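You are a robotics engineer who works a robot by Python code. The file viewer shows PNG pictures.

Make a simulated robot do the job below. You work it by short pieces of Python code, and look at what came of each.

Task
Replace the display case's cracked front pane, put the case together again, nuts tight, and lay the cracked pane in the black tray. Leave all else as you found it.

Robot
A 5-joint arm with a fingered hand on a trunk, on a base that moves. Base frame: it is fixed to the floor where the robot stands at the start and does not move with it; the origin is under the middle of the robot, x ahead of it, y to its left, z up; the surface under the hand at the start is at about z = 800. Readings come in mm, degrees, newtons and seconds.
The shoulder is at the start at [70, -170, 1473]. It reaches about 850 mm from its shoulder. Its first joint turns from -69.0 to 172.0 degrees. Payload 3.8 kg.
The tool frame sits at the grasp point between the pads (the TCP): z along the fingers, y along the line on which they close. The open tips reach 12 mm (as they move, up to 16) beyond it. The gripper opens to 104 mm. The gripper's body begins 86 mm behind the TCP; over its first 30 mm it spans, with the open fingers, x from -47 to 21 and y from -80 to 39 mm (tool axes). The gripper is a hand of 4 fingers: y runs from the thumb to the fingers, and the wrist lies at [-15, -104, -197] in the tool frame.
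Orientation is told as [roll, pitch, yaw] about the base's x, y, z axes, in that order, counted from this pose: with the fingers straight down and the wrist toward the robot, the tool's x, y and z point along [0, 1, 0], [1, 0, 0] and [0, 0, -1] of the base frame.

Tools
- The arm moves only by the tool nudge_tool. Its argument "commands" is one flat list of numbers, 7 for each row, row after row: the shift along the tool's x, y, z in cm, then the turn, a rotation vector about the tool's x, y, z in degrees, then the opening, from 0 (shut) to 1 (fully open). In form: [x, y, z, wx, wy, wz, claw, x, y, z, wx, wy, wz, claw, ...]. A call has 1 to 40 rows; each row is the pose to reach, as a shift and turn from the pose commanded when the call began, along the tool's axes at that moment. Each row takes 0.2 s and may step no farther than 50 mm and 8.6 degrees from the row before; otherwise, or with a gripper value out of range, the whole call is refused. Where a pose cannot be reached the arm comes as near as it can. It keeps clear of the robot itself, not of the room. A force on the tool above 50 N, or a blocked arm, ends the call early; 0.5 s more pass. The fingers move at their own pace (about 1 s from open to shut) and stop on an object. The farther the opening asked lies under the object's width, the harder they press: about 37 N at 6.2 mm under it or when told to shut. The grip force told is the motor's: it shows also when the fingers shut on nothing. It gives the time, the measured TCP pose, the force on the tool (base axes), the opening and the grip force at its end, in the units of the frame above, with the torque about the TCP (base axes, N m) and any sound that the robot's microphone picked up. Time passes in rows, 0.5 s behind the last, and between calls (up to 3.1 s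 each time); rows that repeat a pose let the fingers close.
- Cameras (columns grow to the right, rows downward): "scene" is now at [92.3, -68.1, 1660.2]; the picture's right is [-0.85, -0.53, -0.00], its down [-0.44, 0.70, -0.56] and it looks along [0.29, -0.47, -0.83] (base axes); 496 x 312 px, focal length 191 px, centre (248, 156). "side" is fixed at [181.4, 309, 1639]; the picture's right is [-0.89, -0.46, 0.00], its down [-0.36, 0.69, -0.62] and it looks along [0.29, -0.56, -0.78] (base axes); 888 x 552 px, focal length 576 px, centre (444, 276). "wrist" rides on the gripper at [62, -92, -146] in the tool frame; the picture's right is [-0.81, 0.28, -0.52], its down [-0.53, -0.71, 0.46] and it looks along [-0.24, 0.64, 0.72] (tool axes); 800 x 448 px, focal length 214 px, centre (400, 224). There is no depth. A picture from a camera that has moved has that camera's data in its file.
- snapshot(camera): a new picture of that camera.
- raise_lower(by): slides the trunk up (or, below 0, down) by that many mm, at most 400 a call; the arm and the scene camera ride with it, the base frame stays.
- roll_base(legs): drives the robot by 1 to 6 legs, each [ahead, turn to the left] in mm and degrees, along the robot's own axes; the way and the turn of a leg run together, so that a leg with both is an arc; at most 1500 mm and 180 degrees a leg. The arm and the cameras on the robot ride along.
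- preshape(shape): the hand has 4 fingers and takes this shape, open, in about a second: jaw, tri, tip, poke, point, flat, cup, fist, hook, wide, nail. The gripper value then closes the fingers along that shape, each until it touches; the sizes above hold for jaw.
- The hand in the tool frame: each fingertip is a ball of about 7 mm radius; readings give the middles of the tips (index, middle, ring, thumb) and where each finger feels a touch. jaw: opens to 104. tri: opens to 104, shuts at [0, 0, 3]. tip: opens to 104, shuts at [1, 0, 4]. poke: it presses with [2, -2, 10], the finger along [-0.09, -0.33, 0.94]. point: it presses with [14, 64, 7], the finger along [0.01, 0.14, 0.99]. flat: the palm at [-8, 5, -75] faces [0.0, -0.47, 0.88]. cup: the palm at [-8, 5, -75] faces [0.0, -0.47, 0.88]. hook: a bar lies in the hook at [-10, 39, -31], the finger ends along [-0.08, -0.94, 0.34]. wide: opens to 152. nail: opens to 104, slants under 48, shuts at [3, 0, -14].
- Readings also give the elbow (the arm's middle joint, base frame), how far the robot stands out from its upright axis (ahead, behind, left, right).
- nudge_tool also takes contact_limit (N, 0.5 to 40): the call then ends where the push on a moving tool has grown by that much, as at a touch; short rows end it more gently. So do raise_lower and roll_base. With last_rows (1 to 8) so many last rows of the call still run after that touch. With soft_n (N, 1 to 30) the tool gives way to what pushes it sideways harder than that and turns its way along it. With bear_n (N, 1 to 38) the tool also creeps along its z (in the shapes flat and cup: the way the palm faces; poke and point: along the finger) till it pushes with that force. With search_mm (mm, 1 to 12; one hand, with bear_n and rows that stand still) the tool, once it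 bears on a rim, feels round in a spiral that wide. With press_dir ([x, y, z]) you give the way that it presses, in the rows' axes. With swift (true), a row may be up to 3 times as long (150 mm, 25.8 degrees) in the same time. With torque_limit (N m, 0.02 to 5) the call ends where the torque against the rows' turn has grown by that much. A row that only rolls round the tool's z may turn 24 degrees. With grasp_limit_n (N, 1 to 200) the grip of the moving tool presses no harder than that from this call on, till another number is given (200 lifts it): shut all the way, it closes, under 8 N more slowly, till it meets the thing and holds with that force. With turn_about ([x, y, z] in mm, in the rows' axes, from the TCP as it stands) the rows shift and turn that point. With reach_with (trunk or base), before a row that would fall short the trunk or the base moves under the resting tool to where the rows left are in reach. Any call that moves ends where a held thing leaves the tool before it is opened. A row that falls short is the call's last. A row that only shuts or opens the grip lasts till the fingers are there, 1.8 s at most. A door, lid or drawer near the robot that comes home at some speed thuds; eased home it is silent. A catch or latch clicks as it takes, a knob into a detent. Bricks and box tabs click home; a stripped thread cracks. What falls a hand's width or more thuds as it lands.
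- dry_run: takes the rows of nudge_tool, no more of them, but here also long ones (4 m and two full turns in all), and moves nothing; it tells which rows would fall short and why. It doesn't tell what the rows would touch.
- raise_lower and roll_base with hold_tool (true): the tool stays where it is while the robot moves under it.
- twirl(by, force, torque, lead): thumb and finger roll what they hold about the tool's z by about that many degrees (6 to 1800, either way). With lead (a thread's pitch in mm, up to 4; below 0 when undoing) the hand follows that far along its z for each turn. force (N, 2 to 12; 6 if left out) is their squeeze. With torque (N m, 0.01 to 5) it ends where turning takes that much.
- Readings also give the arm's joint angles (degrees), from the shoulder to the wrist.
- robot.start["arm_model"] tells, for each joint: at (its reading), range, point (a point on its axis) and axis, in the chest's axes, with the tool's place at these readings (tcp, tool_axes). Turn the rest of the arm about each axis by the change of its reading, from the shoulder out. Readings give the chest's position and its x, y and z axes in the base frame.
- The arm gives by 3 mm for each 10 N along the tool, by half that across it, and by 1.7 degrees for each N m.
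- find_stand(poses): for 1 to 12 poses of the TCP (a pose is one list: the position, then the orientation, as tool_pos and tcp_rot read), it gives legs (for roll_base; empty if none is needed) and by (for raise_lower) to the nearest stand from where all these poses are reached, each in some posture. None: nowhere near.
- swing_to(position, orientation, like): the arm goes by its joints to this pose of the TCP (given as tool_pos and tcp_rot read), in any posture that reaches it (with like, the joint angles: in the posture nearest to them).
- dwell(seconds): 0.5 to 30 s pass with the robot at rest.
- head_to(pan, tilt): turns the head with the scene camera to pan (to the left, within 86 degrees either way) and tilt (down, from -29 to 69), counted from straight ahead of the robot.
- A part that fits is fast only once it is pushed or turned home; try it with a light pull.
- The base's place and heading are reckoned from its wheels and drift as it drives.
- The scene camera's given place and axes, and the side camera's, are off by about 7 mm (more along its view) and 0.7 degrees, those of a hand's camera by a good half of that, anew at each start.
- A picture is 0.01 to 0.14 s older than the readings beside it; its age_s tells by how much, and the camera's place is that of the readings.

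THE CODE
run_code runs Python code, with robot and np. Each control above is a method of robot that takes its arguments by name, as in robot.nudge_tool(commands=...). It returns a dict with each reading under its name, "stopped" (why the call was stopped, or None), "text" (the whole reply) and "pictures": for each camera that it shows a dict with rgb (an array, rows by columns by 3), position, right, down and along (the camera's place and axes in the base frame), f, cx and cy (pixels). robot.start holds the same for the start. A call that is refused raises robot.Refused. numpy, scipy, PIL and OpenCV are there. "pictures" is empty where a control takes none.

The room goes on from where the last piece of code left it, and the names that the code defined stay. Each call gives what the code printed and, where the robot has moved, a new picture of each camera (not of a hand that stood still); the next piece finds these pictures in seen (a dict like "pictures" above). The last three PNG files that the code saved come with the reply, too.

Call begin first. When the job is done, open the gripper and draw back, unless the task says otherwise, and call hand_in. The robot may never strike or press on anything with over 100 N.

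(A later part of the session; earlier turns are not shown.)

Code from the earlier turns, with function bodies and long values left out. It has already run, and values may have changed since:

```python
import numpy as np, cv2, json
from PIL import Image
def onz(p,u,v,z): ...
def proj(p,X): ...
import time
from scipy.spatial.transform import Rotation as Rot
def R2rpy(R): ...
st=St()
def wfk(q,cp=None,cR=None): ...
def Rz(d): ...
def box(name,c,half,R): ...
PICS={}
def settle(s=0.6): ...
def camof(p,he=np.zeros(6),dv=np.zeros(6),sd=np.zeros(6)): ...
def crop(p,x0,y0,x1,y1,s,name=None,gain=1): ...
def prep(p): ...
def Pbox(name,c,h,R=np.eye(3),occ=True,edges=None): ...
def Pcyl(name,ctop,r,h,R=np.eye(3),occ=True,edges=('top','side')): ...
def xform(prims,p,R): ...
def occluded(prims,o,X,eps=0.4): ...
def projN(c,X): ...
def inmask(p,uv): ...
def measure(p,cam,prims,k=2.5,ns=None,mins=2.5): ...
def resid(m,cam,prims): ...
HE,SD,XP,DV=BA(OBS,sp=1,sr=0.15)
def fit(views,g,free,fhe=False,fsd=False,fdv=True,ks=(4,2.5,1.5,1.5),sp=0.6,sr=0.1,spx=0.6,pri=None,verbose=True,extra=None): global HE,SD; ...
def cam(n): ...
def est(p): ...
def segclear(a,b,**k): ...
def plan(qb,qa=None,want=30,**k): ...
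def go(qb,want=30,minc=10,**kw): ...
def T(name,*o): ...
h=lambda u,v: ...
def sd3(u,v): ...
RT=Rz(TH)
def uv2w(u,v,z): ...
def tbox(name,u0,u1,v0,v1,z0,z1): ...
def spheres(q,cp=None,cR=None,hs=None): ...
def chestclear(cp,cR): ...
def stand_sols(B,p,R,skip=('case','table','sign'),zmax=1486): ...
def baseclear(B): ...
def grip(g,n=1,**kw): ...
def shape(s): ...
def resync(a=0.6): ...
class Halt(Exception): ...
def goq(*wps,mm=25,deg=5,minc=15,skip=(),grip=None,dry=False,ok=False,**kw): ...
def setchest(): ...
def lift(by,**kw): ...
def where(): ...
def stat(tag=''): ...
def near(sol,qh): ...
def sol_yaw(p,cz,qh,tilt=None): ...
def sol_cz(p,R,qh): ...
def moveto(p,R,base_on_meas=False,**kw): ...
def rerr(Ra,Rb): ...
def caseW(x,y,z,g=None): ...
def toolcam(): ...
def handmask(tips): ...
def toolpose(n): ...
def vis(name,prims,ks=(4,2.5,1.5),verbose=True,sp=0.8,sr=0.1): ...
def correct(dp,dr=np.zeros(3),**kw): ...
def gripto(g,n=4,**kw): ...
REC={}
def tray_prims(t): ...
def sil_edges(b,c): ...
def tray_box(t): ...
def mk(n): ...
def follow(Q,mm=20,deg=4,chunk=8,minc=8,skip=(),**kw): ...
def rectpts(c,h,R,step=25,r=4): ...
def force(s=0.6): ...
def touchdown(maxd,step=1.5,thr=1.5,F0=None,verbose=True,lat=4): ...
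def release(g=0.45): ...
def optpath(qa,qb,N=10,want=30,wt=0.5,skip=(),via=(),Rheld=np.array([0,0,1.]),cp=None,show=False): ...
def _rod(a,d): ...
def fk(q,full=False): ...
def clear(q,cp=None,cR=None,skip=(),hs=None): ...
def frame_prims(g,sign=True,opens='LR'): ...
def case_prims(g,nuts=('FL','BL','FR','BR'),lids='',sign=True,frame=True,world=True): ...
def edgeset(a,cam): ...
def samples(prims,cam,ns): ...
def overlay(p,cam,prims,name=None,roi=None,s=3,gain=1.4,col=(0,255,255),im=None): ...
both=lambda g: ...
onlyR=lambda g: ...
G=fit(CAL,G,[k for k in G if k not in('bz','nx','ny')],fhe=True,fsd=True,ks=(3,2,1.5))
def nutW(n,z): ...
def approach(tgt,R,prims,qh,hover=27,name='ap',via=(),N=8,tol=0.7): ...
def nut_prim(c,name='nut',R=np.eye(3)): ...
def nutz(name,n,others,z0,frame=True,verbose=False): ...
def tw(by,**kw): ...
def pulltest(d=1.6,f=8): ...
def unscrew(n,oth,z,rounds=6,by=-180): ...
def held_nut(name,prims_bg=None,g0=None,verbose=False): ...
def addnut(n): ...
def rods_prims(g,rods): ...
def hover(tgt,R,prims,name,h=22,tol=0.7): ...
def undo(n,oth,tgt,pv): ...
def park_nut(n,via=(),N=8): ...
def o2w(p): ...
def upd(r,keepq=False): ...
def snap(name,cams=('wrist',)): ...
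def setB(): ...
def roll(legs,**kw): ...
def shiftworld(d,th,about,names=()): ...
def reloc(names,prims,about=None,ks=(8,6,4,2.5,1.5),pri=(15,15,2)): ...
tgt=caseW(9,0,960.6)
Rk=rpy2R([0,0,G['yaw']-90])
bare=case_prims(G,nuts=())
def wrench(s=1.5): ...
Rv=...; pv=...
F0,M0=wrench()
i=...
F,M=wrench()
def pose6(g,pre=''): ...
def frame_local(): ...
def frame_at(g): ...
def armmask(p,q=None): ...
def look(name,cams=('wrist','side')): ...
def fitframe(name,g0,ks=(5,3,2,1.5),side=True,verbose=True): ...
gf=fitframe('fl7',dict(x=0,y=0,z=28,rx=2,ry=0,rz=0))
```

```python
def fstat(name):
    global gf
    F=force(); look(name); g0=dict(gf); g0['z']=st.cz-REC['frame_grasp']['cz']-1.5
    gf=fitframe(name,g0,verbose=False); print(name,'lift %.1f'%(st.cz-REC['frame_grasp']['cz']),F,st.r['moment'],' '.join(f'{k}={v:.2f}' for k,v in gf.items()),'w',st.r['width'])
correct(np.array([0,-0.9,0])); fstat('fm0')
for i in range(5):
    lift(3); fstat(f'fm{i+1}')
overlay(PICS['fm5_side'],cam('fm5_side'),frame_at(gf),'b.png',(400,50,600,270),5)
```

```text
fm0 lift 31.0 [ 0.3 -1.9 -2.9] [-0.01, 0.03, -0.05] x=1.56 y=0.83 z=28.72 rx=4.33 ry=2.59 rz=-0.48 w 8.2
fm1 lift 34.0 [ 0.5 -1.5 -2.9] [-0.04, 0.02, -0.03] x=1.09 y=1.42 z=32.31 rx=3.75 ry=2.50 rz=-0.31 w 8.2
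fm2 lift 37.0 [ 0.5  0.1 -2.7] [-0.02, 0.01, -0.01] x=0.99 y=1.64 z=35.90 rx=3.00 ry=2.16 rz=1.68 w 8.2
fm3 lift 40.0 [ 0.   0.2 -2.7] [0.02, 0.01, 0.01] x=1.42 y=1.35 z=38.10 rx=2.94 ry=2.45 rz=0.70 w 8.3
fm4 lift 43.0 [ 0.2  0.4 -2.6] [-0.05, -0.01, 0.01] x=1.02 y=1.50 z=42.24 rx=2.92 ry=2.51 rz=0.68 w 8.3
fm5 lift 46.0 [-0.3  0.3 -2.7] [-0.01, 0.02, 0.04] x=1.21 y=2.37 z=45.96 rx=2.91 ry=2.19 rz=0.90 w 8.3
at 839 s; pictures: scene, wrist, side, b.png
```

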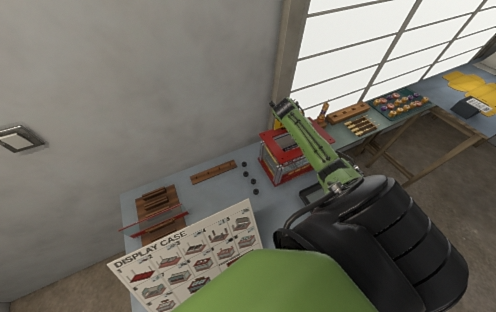

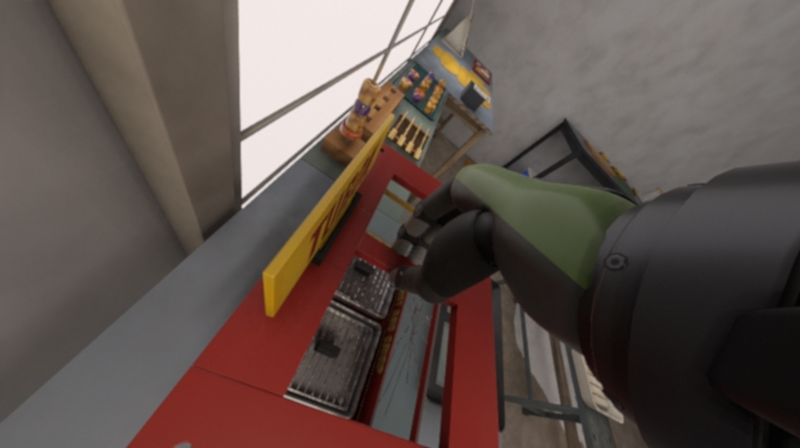

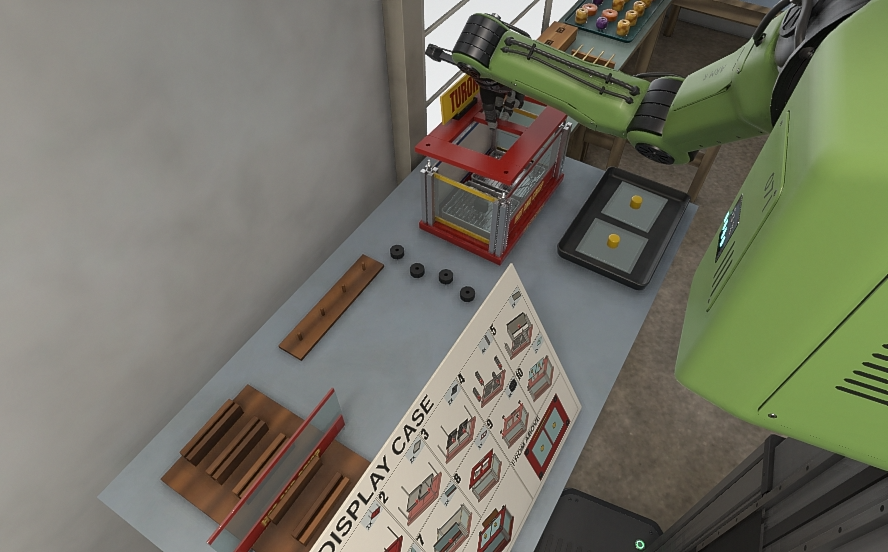

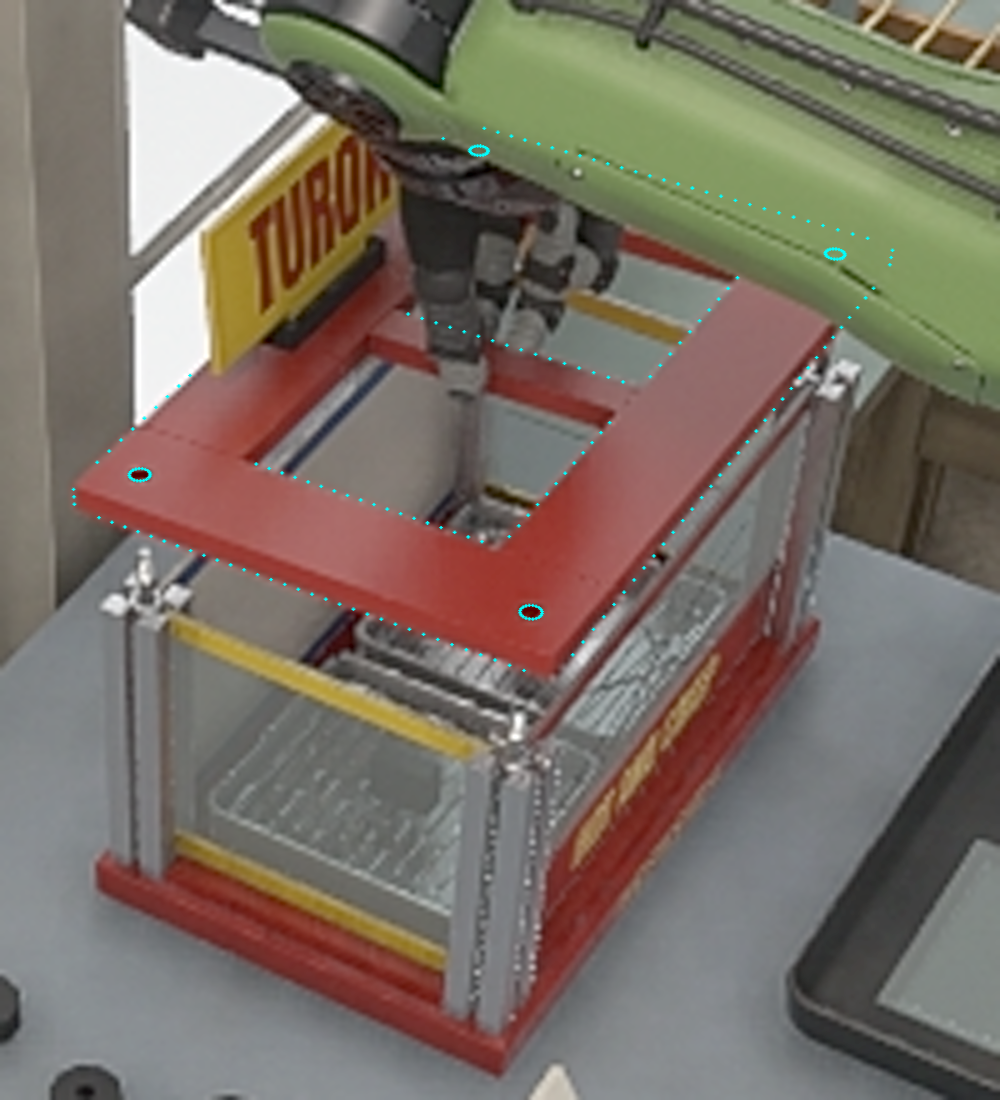

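```python
lift(20); fstat('fm6'); lift(1486.6-st.cz); fstat('fm7')
def inhand(name,g):
    pt,Rt=toolpose(name+'_wrist'); p,R=pose6(g); pf=caseW(0,0,G['zt'])+p; Rf=R@Rz(G['yaw'])
    return Rt.T@(pf-pt),Rt.T@Rf
IH=inhand('fm7',gf); print(IH[0],np.degrees(Rot.from_matrix(IH[1]@np.diag([1,-1,-1.])).as_rotvec()))
r=roll([[-260,0]],contact_limit=12); stat(); look('fb')
def gf_from(name,IH):
    pt,Rt=toolpose(name+'_wrist'); p=pt+Rt@IH[0]-caseW(0,0,G['zt']); rr=rerr(Rt@IH[1],Rz(G['yaw']))
    return dict(zip(['x','y','z','rx','ry','rz'],map(float,np.r_[p,rr])))
g0=gf_from('fb',IH); print(g0); gf=fitframe('fb',g0)
overlay(PICS['fb_wrist'],cam('fb_wrist'),frame_at(gf),'a.png',(0,50,560,448),2)
overlay(PICS['fb_side'],cam('fb_side'),frame_at(gf),'b.png',(400,20,760,300),3)
```

```text
fm6 lift 66.0 [ 0.2 -0.  -2.3] [0.02, 0.04, 0.0] x=-0.02 y=2.80 z=65.12 rx=2.16 ry=-0.88 rz=-0.65 w 9.5
fm7 lift 96.5 [ 0.   0.1 -2.4] [0.02, 0.01, 0.01] x=-1.63 y=-0.30 z=92.81 rx=3.19 ry=-3.34 rz=-0.83 w 4.3
[-10.4   0.8   2.6] [3.4 3.2 0.9]
!! roll stopped in leg 1: the held thing left the tool; the commanded pose is now the measured one ['stopped in leg 1: the held thing left the tool; the commanded pose is now the measured one']
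base [-0.04, -1.39, 5.07] odo [0.7, 0.7, 5.1] clear 69
Traceback (most recent call last):
  File "code69", line 7, in <module>
    r=roll([[-260,0]],contact_limit=12); stat(); look('fb')
  File "code63", line 26, in roll
    if r['stopped']: raise Halt('base stopped')
                     ^^^^^^^^^^^^^^^^^^^^^^^^^^
Halt: base stopped
at 845 s; pictures: scene, wrist, side
```

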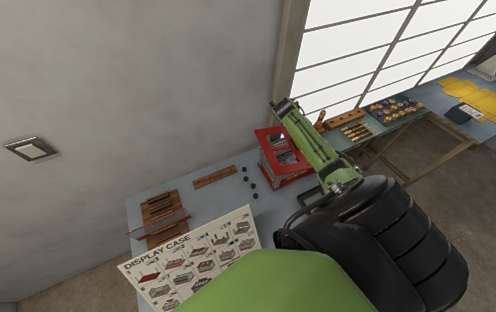

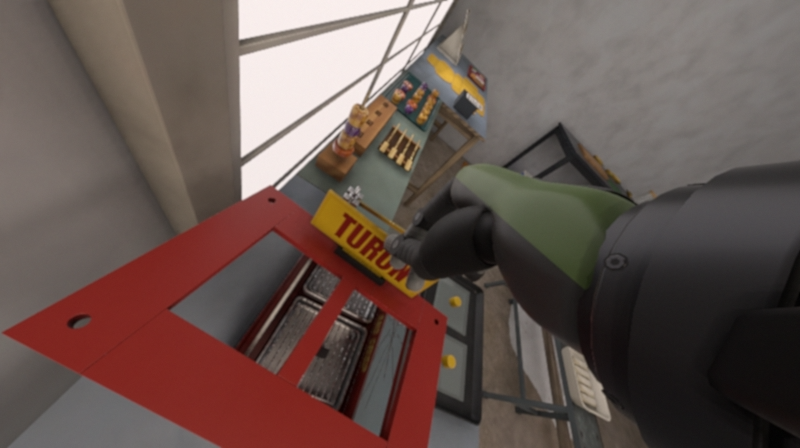

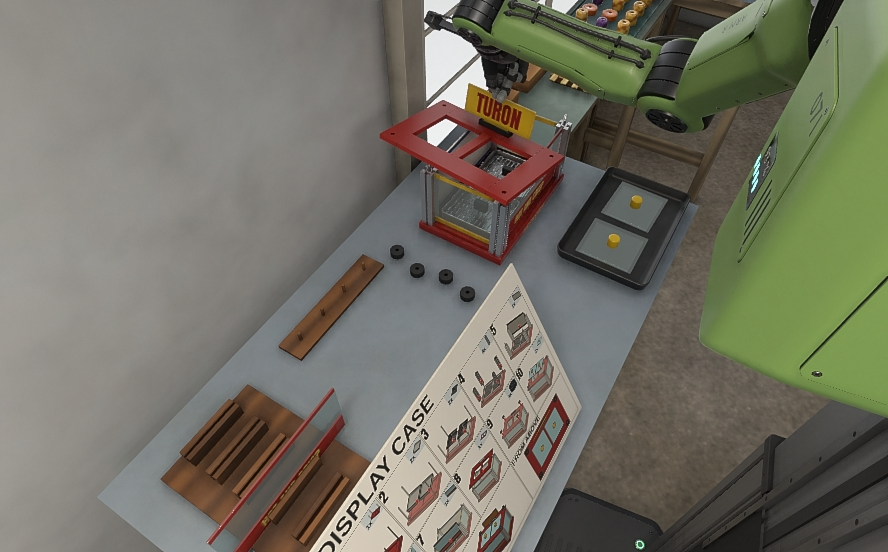

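```python
upd(st.r); settle(2); stat(); look('dr',('wrist','side','scene'))
print(r['text'] if 0 else '')
crop(PICS['dr_side'],370,60,600,280,5,'a.png',1.3)
crop(PICS['dr_wrist'],0,150,520,448,3,'b.png',1.5)
Image.fromarray(np.hstack([crop(PICS[k+'_wrist'],340,200,460,320,5,None,2) for k in('fm5','fm6','fm7')])).save('c.png')
for k in ('fg2','fl7','fm2','fm5','fm6','fm7'): print(k,PICS[k+'_wrist']['w'],PICS[k+'_wrist']['tips'])
```

```text
t 847.5 pos [ 495.1 -496.3 1055.9] rot [-0.1, 0.0, -94.2] F [0.1, -0.05, -0.07] M [-0.01, 0.01, 0.03] w 0.0 gf 29.8 | cmd [ 495.5 -497.1 1057.7] [  0.   -0.  -94.1] dq [0.  0.  0.1 0.  0. ] cz 1486.6/1485.5 []

fg2 8.6 [[10.1, 11.3, 4.0], [-6.8, 10.8, 3.8], [-24.9, -4.0, -65.0], [1.7, -11.4, 1.9]]
fl7 8.3 [[8.2, 12.1, 3.9], [-8.9, 12.6, 4.4], [-24.9, -4.0, -65.0], [0.4, -11.8, 1.5]]
fm2 8.2 [[8.6, 11.8, 4.0], [-8.9, 11.4, 3.5], [-24.9, -4.0, -65.0], [0.0, -13.7, 3.1]]
fm5 8.3 [[8.6, 11.8, 4.0], [-8.9, 11.4, 3.5], [-24.9, -4.0, -65.0], [0.0, -13.7, 3.1]]
fm6 9.5 [[2.2, 12.1, 3.8], [-8.5, 8.7, 3.2], [-24.9, -4.0, -65.0], [2.7, -13.0, 3.0]]
fm7 4.3 [[3.4, -0.6, -0.2], [-9.4, -5.1, -3.9], [-24.9, -4.0, -65.0], [13.7, 6.1, -3.5]]
at 847 s; pictures: scene, wrist, side, a.png, b.png, c.png
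```

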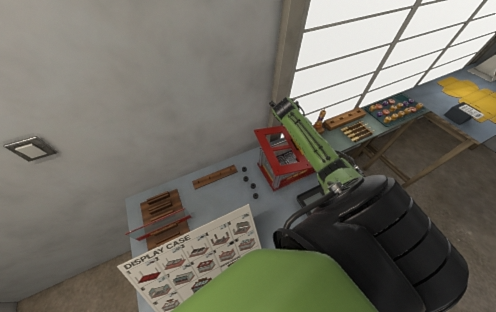

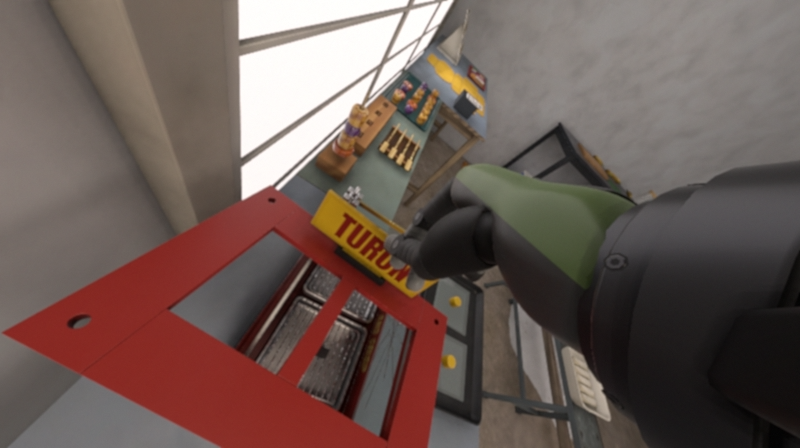

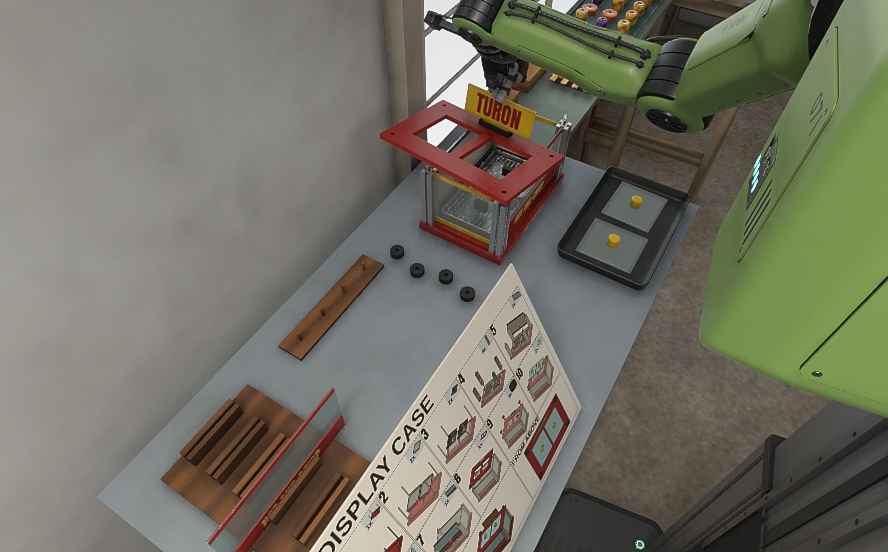

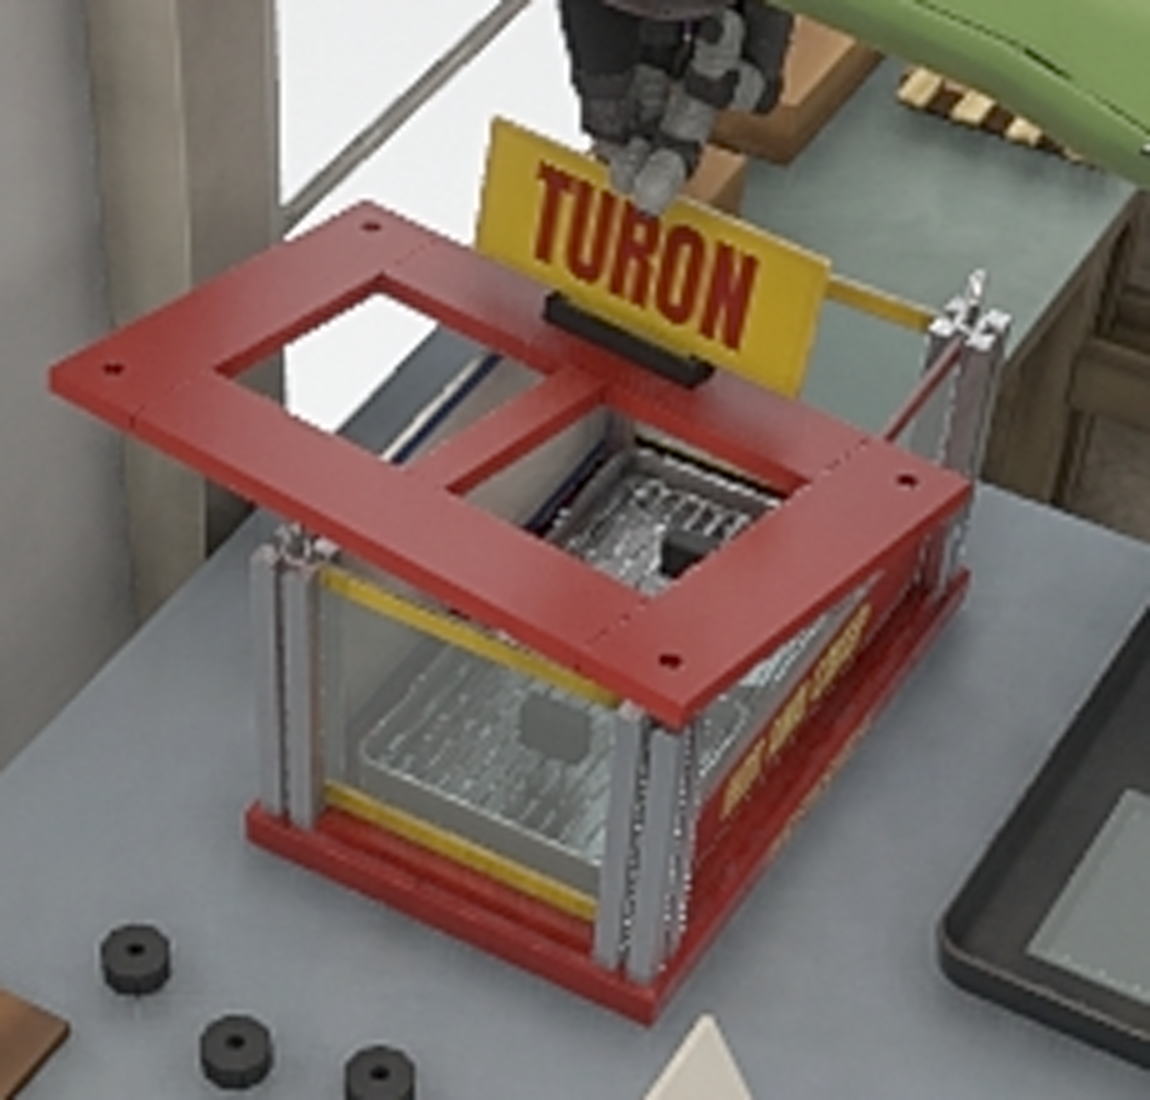

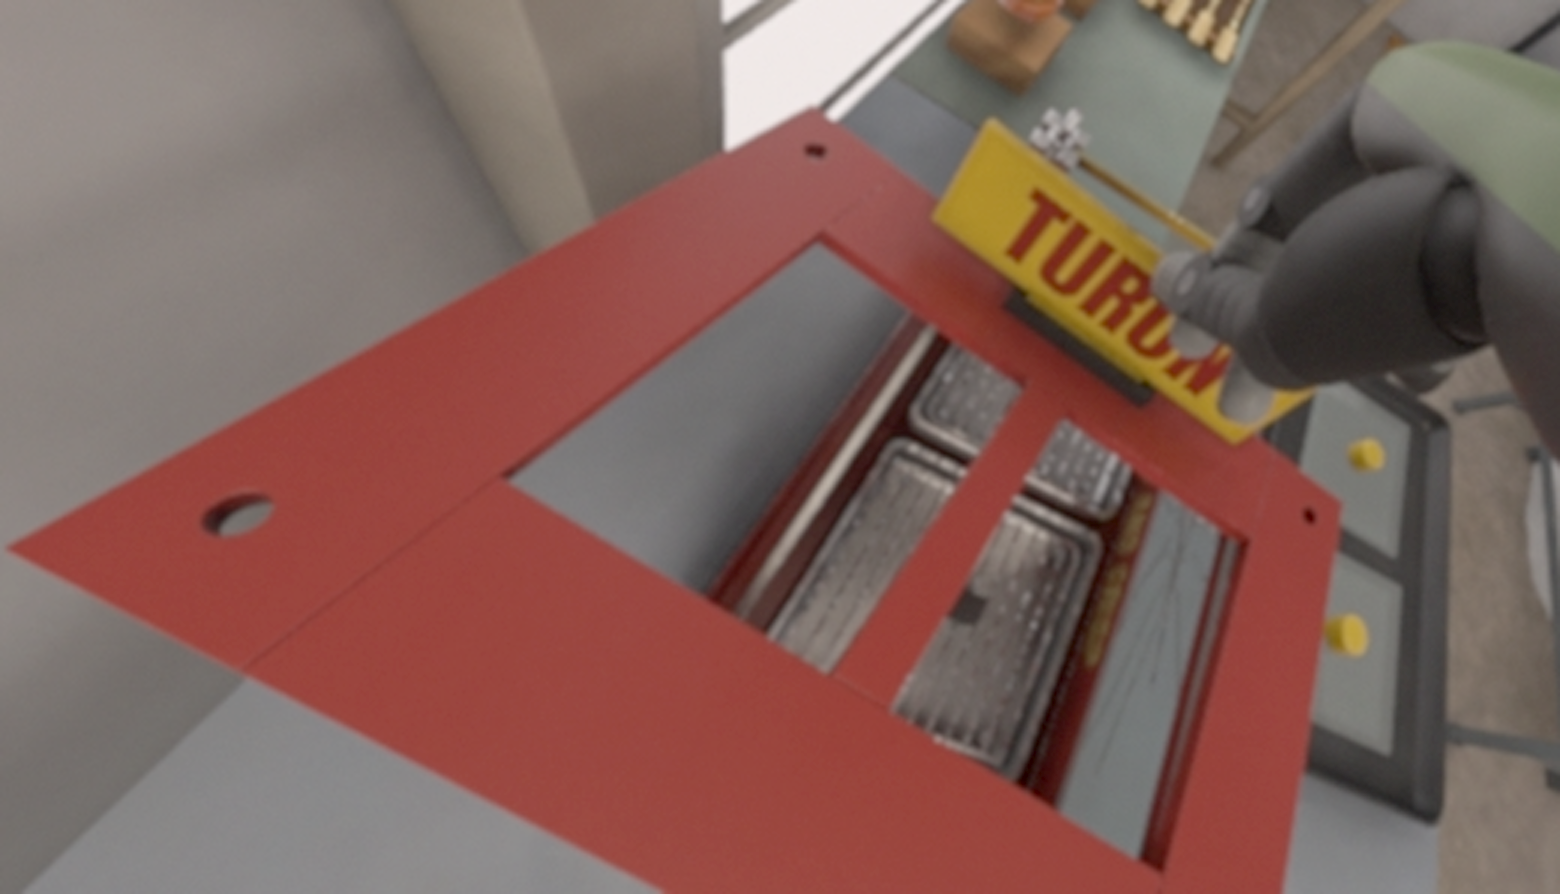

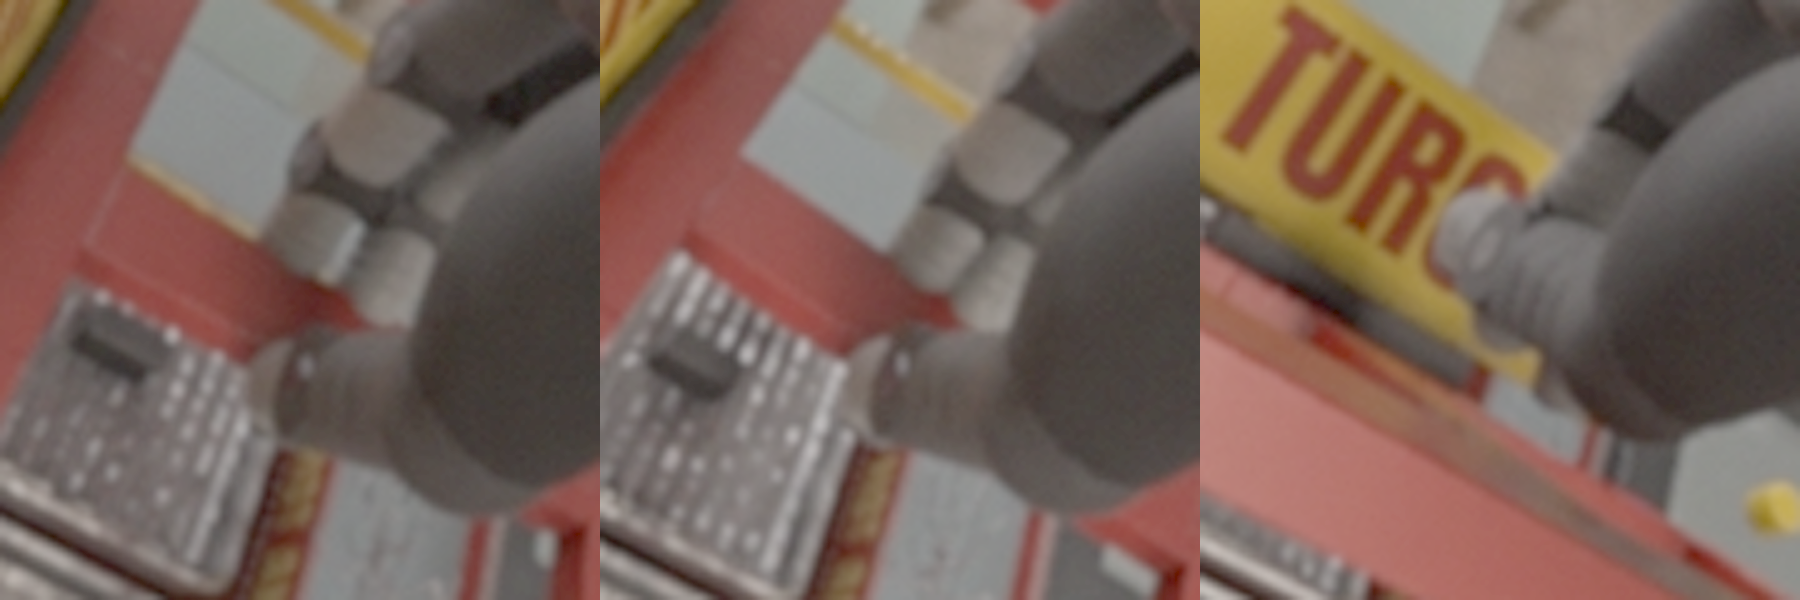

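```python
a=cam('dr_wrist'); s=cam('dr_side')
H={'FL':T('FL',(s,392.6,133.8),(a,79.3,321.3)),'BL':T('BL',(s,444.2,105.4),(a,271.7,200)),'BR':T('BR',(s,551.2,156),(a,436.3,321.7))}
loc=np.array([[-75,125,0],[75,125,0],[75,-125,0.]]); Wp=np.array([H['FL'],H['BL'],H['BR']])
Rr=Rot.align_vectors(Wp-Wp.mean(0),loc-loc.mean(0))[0].as_matrix(); pc=Wp.mean(0)-Rr@loc.mean(0)
g0=dict(zip(['x','y','z','rx','ry','rz'],map(float,np.r_[pc-caseW(0,0,G['zt']),rerr(Rr,Rz(G['yaw']))])))
gf=fitframe('dr',g0,ks=(3,2,1.5))
p,R=pose6(gf); pf=caseW(0,0,G['zt'])+p; Rf=R@Rz(G['yaw']); print(pf,Rot.from_matrix(Rf).as_euler('xyz',degrees=True),'normal',np.round(Rf[:,2],3).tolist())
Rc=Rz(G['yaw']); c0=caseW(0,0,0)
for n,(x,y) in dict(FL=(-91.5,141.4),BL=(91.5,141.4),BR=(91.5,-141.4),FR=(-91.5,-141.4),hFR=(-75,-125),mid=(0,0)).items(): print(n,Rc.T@(pf+Rf@[x,y,-10]-c0))
for n in ('FL','BL'): print('rod',n,'in frame',Rf.T@(nutW(n,976)-pf))
base=[b for b in case_prims(G,nuts=(),frame=False)]
gb=fit({'dr_side':lambda g:xform(case_prims(G,nuts=(),frame=False,world=False),np.array([g['cx'],g['cy'],0]),Rz(g['yaw']))},dict(cx=G['cx'],cy=G['cy'],yaw=G['yaw']),['cx','cy','yaw'],fdv=False)
gb=fit({'rp4_side':lambda g:xform(case_prims(G,nuts=(),frame=False,world=False),np.array([g['cx'],g['cy'],0]),Rz(g['yaw']))},dict(cx=G['cx'],cy=G['cy'],yaw=G['yaw']),['cx','cy','yaw'],fdv=False)
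overlay(PICS['dr_side'],s,frame_at(gf)+base,'a.png',(370,60,600,280),5)
```

```text
FL [ 659.7 -404.   980.9] [[0.1, 0.1], [-0.8, -0.1]]
BL [ 630.  -549.5  961.6] [[-0.0, 0.0], [0.1, 0.0]]
BR [ 385.7 -500.   965.2] [[-0.0, 0.0], [0.0, -0.0]]
x=37.04(0.22) y=44.43(0.37) z=11.03(0.33) rx=6.21(0.09) ry=5.89(0.09) rz=-97.13(0.07)
   dr_wrist 166 / 170 med 0.30 [0.21, -0.09, 0.15, -0.01, -0.01, -0.06]
   dr_side 152 / 160 med 0.14 
[ 522.7 -452.3  972.9] [  -0.8    7.5 -101.6] normal [-0.012, -0.131, 0.991]
FL [185.5 120.5 972.9]
BL [162.4 -59.4 948.9]
BR [-118.2  -23.8  953.1]
FR [-95.  156.1 977. ]
hFR [-80.8 137.8 974.6]
mid [ 33.7  48.3 963. ]
rod FL in frame [ -63.3 -117.7   -7. ]
rod BL in frame [-82.3  31.1  -7.3]
cx=489.91(0.36) cy=-497.18(0.39) yaw=-4.23(0.26)
   dr_side 28 / 31 med 0.06 
cx=489.63(0.37) cy=-497.16(0.39) yaw=-4.39(0.28)
   rp4_side 27 / 31 med 0.04
at 847 s; pictures: a.png
```

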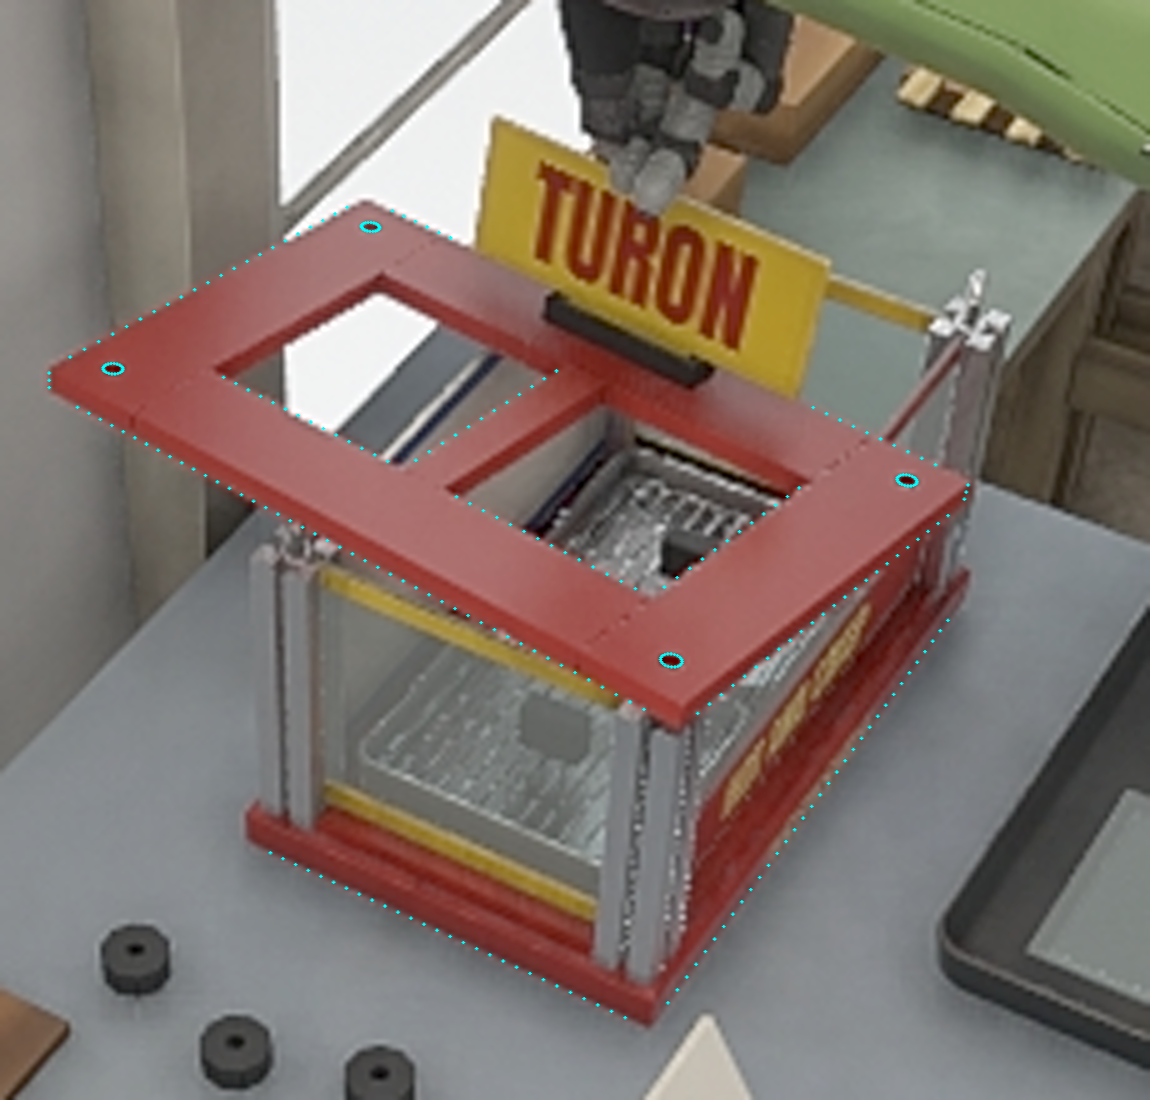

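```python
FR0=dict(p=pf.copy(),R=Rf.copy())
RH=np.array([[-1,0,0],[0,1,0],[0,0,-1.]])   # tool axes in frame axes for the new grip
GP=np.array([9,0,-1.3])
P1=(pf+Rf@GP,Rf@RH); print(P1[0],R2rpy(P1[1]))
Rt0=Rz(G['yaw'])
P2=(uv2w(267.15,-535.3,837)+Rt0@GP,Rt0@RH); P3=(caseW(0,0,G['zt'])+Rt0@GP,Rt0@RH); print(P2[0],R2rpy(P2[1]),P3[0])
def sols_at(B,P,zmax=1440,cc=20):
    return [o for o in stand_sols(B,P[0],P[1],skip=('case','table','sign','tray','lids'),zmax=zmax) if o[3]>cc and o[2][0]>15]
t=time.time(); res=[]
for bx in (-250,-200,-150,-100,-50,0):
  for by in range(-400,101,50):
    for th in range(-10,71,10):
        B=(bx,by,th)
        if baseclear(B)<20: continue
        s2=sols_at(B,P2); 
        if not s2: continue
        s1=sols_at(B,P1); s3=sols_at(B,P3)
        res.append((B,[s[0][:2] if s else None for s in (s1,s2,s3)]))
print(time.time()-t,len(res))
for r_ in res:
    if r_[1][0] or r_[1][2]: print(r_)
```

```text
[ 520.9 -460.8  970.4] [  7.5   0.8 -11.4]
[ 236.2 -554.1  835.7] [ 0.   0.  85.8] [ 494.6 -497.4  960.6]
13.445940017700195 79
((-250, -400, 20), [(1036, [73, 16, 65, -103, 20]), (1181, [-50, 120, 108, 22, 66]), None])
((-250, -400, 30), [(944, [84, 28, 62, -111, 17]), (1261, [-59, 104, 102, 19, 57]), None])
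((-250, -400, 60), [None, (1388, [-64, 63, 76, 31, 41]), (1280, [-55, 94, 37, 69, 73])])
((-250, -400, 70), [None, (1417, [-62, 51, 63, 39, 38]), (1297, [-55, 82, 23, 77, 69])])
((-250, -350, 10), [(1418, [53, 7, 28, -44, 20]), (1088, [-41, 131, 105, 36, 72]), None])
((-250, -350, 20), [(949, [87, 20, 55, -105, 14]), (1215, [-55, 115, 100, 27, 59]), None])
((-250, -350, 30), [(910, [91, 32, 56, -110, 12]), (1280, [-61, 100, 94, 27, 52]), None])
((-250, -300, 10), [(946, [93, 12, 39, -96, 11]), (1140, [-49, 126, 97, 39, 63]), None])
((-250, -300, 20), [(913, [95, 24, 46, -103, 9]), (1235, [-59, 110, 92, 34, 54]), None])
((-250, -300, 30), [(893, [96, 36, 51, -108, 7]), (1290, [-63, 96, 86, 35, 48]), None])
((-250, -300, 70), [(911, [101, 86, 57, -113, -5]), (1390, [-63, 48, 45, 58, 35]), None])
((-250, -250, 20), [(899, [100, 28, 38, -100, 5]), (1244, [-61, 107, 83, 42, 50]), None])
((-250, -250, 70), [(1430, [-64, 72, 45, 8, 148]), (1359, [-63, 47, 33, 70, 34]), None])
((-250, -200, 20), [(902, [104, 32, 29, -95, 0]), (1242, [-63, 105, 74, 51, 47]), None])
((-250, -150, 20), [(921, [107, 37, 20, -89, -5]), (1227, [-64, 103, 64, 61, 45]), None])
((-200, -400, 70), [None, (1433, [-63, 46, 69, 34, 33]), (1393, [-57, 75, 39, 61, 62])])
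((-200, -350, 10), [(1017, [73, 8, 73, -110, 17]), (1163, [-49, 125, 112, 24, 63]), None])
((-200, -350, 70), [None, (1427, [-64, 44, 60, 43, 31]), (1370, [-57, 73, 29, 71, 60])])
((-200, -300, 0), [(964, [85, 1, 56, -104, 13]), (1008, [-31, 138, 107, 46, 73]), None])
((-200, -300, 10), [(892, [94, 13, 53, -110, 11]), (1200, [-55, 120, 103, 29, 56]), None])
((-100, -400, 20), [(1425, [13, 14, 94, -73, 35]), (1261, [-64, 104, 126, -1, 46]), None])
((-100, -350, 10), [(1440, [18, 7, 86, -67, 24]), (1240, [-61, 114, 122, 7, 48]), None])
at 847 s; pictures: none, as the robot has not moved
```

```python
GP=np.array([11,0,-1.3])
P1=(pf+Rf@GP,Rf@RH); P2=(uv2w(267.15,-535.3,837)+Rt0@GP,Rt0@RH); P3=(caseW(0,0,G['zt'])+Rt0@GP,Rt0@RH)
for B in [(0,-1,5),(0,0,12.4),(20,0,12.4),(0,-50,12.4),(20,-50,12.4),(-20,-80,12.4),(0,-100,12.4),(-40,-100,12.4),(-30,-100,20),(0,-60,18)]:
    print(B,baseclear(B),[[(o[0],o[1],o[3]) for o in sols_at(B,P,1460,0)] for P in (P1,P3)])
a=cam('dr_wrist'); print('wall foot check',[RT.T@onz(cam('v4_wrist'),u,v,802) for u,v in ((0,166),(195,175))])
```

```text
(0, -1, 5) 69 [[(1337, [-55, 113, 89, -3, 131], 112)], []]
(0, 0, 12.4) 67 [[(1382, [-55, 100, 84, -3, 123], 123)], [(1208, [-60, 113, 40, 89, 50], 42)]]
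(20, 0, 12.4) 56 [[(1397, [-55, 96, 86, -4, 119], 112)], [(1252, [-62, 111, 45, 83, 46], 44)]]
(0, -50, 12.4) 109 [[(1382, [-56, 103, 94, -12, 127], 120)], [(1270, [-60, 113, 56, 73, 50], 67)]]
(20, -50, 12.4) 98 [[(1395, [-55, 98, 96, -14, 122], 108)], [(1300, [-62, 111, 59, 69, 47], 63)]]
(-20, -80, 12.4) 145 [[(1367, [-57, 110, 97, -15, 134], 133)], [(1257, [-57, 116, 60, 70, 53], 84)]]
(0, -100, 12.4) 143 [[(1374, [-57, 108, 102, -21, 132], 124)], [(1297, [-59, 115, 68, 61, 51], 93)]]
(-40, -100, 12.4) 173 [[(1355, [-58, 116, 97, -16, 140], 149)], [(1229, [-54, 119, 61, 70, 57], 86)]]
(-30, -100, 20) 152 [[(1401, [-57, 99, 95, -17, 129], 146)], [(1309, [-61, 108, 59, 66, 50], 105)]]
(0, -60, 18) 115 [[(1414, [-55, 93, 92, -13, 121], 127)], [(1312, [-63, 106, 56, 70, 47], 80)]]
wall foot check [array([ 716.6, -155.8,  802. ]), array([ 719.4, -316.7,  802. ])]
at 847 s; pictures: none, as the robot has not moved
```

```python
def setframe_ob(p,R):
    box('frame',p+R@[0,0,-5],[92,142,5],R); box('sign',p+R@[76,0,37],[7,76,30],R)
setframe_ob(pf,Rf)
def legs_path(B,legs):
    out=[]; B=np.array(B,float)
    for a,t in legs:
        n=max(1,int(max(abs(a)/15,abs(t)/2)))
        for i in range(n):
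            h_=np.radians(B[2]+t/n/2); B=B+[a/n*np.cos(h_),a/n*np.sin(h_),t/n]; out.append(B.copy())
    return out
def legs_check(legs,q=None,cz=None,B=None,skip=()):
    Bs=legs_path(st.B if B is None else B,legs); cz=st.cz if cz is None else cz; q=st.q if q is None else q
    c=min(clear(q,np.array([b[0],b[1],cz]),Rz(b[2]),skip=skip) for b in Bs); bc=min(baseclear(b) for b in Bs); cc=min(chestclear(np.array([b[0],b[1],cz]),Rz(b[2])) for b in Bs)
    print('legs',np.round(legs,1).tolist(),'end',np.round(Bs[-1],1).tolist(),'arm %.0f %s %s'%c,'base',bc,'chest %.0f'%cc); return c[0],bc,cc
def wrap(a): return (a+180)%360-180
def legs_to(Bt,h1,B=None):
    """turn to heading h1, drive, turn to final heading, drive"""
    B=st.B if B is None else B; A=np.array([[np.cos(np.radians(h1)),np.cos(np.radians(Bt[2]))],[np.sin(np.radians(h1)),np.sin(np.radians(Bt[2]))]])
    d,e=np.linalg.solve(A,np.array(Bt[:2])-B[:2]); return [[0,wrap(h1-B[2])],[d,0],[0,wrap(Bt[2]-h1)],[e,0]]
st.grip=0; r=robot.nudge_tool(commands=sum([[0,0,0,0,0,0,g] for g in (0.1,0.2,0.3,0.38)],[]),grasp_limit_n=10); upd(r); st.grip=0.38; settle(); stat(); print(st.r['fingertips'])
SF=(-10,-90,12.4)
q1=np.array(sols_at(SF,P1)[0][1],float); print(q1,wfk(q1)[0],clear(q1))
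qh=np.array([-55,112,97,0,125.]); print(wfk(qh)[0],clear(qh))
Q=optpath(st.q,qh,N=10,wt=0.05,want=40,via=[[5,45,100,-95,90],[-25,70,115,-65,100]],show=True)
for h1 in (35,50,-20,-40): legs_check(legs_to(SF,h1),qh)
```

```text
t 850.8 pos [ 495.1 -496.3 1055.9] rot [-0.1, 0.0, -94.2] F [0.02, 0.4, -0.24] M [-0.02, 0.0, 0.0] w 37.0 gf 0.1 | cmd [ 495.9 -496.8 1058.1] [  0.1  -0.  -94.1] dq [0. 0. 0. 0. 0.] cz 1486.6/1485.5 []
[[9.1, 25.8, 4.4], [-7.7, 26.5, 3.9], [-24.9, -7.5, -54.6], [0.7, -26.5, 2.5]]
Traceback (most recent call last):
  File "code74", line 23, in <module>
    q1=np.array(sols_at(SF,P1)[0][1],float); print(q1,wfk(q1)[0],clear(q1))
                ~~~~~~~~~~~~~~^^^
IndexError: list index out of range
at 851 s; pictures: scene, wrist, side
```

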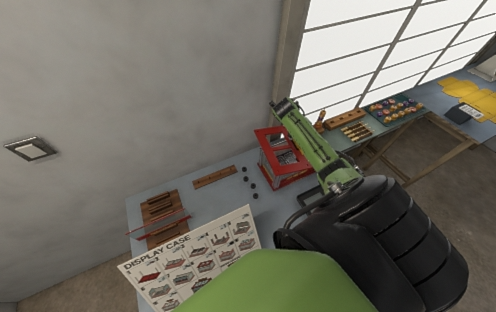

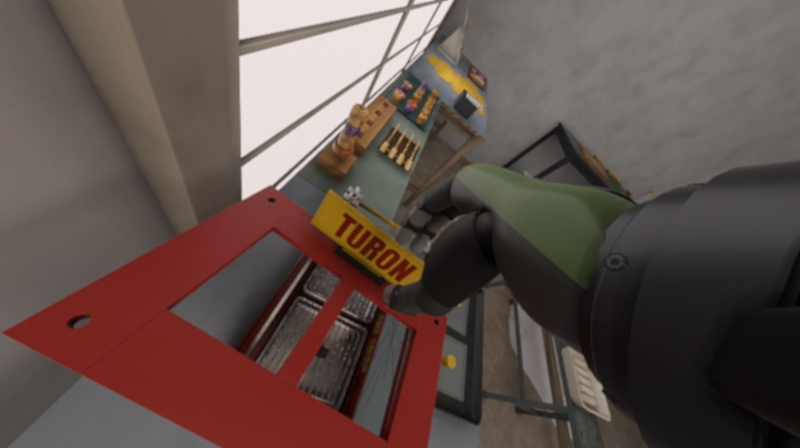

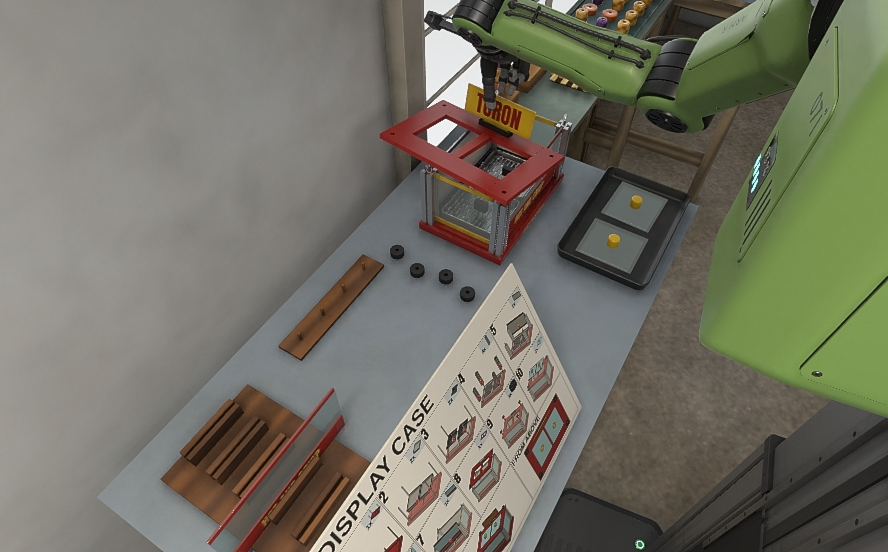

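```python
def sols_at(B,P,zmax=1440,cc=20,skip=('case','table','sign','tray','lids','frame')):
    return [o for o in stand_sols(B,P[0],P[1],skip=skip,zmax=zmax) if o[3]>cc and o[2][0]>15]
SF=(-10,-90,12.4)
print(sols_at(SF,P1),sols_at(SF,P3))
qh=np.array([-55,112,97,0,125.]); print(wfk(qh)[0],clear(qh))
Q=optpath(st.q,qh,N=10,wt=0.05,want=40,via=[[5,45,100,-95,90],[-25,70,115,-65,100]],show=True)
for h1 in (35,50,-20,-40): legs_check(legs_to(SF,h1),qh)
```

```text
[(1371, [-57, 109, 99, -18, 133], (120.66401109876111, 'wall', 'hand3'), 128)] [(1278, [-58, 115, 64, 65, 52], (149.25625740700883, 'wall', 'fore'), 88)]
[ 479.2 -392.6 1101.5] (104.06898367798061, 'frame', 'hand1')
path: rows 40 max tilt 20.4 clear 17.0 ('sign', 'hand1') ends 15.6 104.1
   [  7.3  42.5  86.8 -87.8  89.4] [ 495.9 -511.6 1060.8] [  6.2  -5.4 -85.8] 22 sign hand1
   [ -1.7  46.7  92.8 -77.8  91.6] [ 491.9 -515.5 1063.5] [  9.9 -10.  -76.8] 28 sign hand1
   [-10.6  52.   97.6 -67.7  94.2] [ 486.3 -513.2 1068.6] [ 11.9 -13.7 -67.1] 34 sign hand1
   [-19.2  58.5 101.  -57.5  97.3] [ 481.  -505.9 1075.3] [ 12.2 -16.  -56.6] 40 sign hand1
   [-27.1  66.2 103.  -47.4 100.9] [ 477.1 -494.3 1082.1] [ 11.5 -16.5 -45.6] 47 sign hand1
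   [-34.2  74.7 103.6 -37.6 104.9] [ 475.3 -479.  1087.9] [ 10.5 -15.  -34.9] 56 sign hand1
   [-40.5  83.8 103.1 -28.  109.4] [ 475.4 -460.9 1092.5] [  9.9 -11.7 -24.9] 69 sign hand1
   [-45.9  93.2 101.7 -18.6 114.3] [ 476.8 -440.5 1096.1] [ 10.   -6.9 -16. ] 86 sign hand1
   [-50.7 102.6  99.6  -9.3 119.5] [ 478.7 -417.9 1099.1] [10.8 -0.9 -8.2] 107 sign hand1
   [-55. 112.  97.   0. 125.] [ 479.2 -392.6 1101.5] [12.3  6.  -1.2] 104 frame hand1
legs [[0.0, 29.9], [-219.6, 0.0], [0.0, -22.6], [174.0, 0.0]] end [-10.0, -90.0, 12.4] arm 49 wall hand3 base 47 chest 155
legs [[0.0, 44.9], [-138.3, 0.0], [0.0, -37.6], [80.8, 0.0]] end [-10.0, -90.0, 12.4] arm 47 wall hand3 base 47 chest 154
legs [[0.0, -25.1], [157.5, 0.0], [0.0, 32.4], [-161.8, 0.0]] end [-10.0, -90.0, 12.4] arm -34 wall hand3 base -1 chest 78
legs [[0.0, -45.1], [106.5, 0.0], [0.0, 52.4], [-93.8, 0.0]] end [-10.0, -90.0, 12.4] arm 31 wall hand3 base 12 chest 92
at 851 s; pictures: none, as the robot has not moved
```

```python
follow(Q); settle(); look('pre_b2')
roll(legs_to(SF,50)); look('b2')
FRP=lambda g=None:frame_at(gf)
ref=frame_at(gf)+case_prims(G,nuts=(),frame=False)
g=reloc(['b2_wrist'],ref,about=pf)
overlay(PICS['b2_wrist'],cam('b2_wrist'),ref,'a.png',(100,100,620,448),3)
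```

```text
base [-12.36, -97.11, 12.72] odo [-13.5, -96.5, 12.7] clear 155
x=-3.32(0.55) y=-3.45(0.55) th=-0.64(0.11)
   b2_wrist 97 / 99 med 0.26 [0.0, 0.0, -0.57, 0.01, -0.03, 0.0]
base now [-12.99, -99.58, 13.35]
at 867 s; pictures: scene, wrist, side, a.png
```

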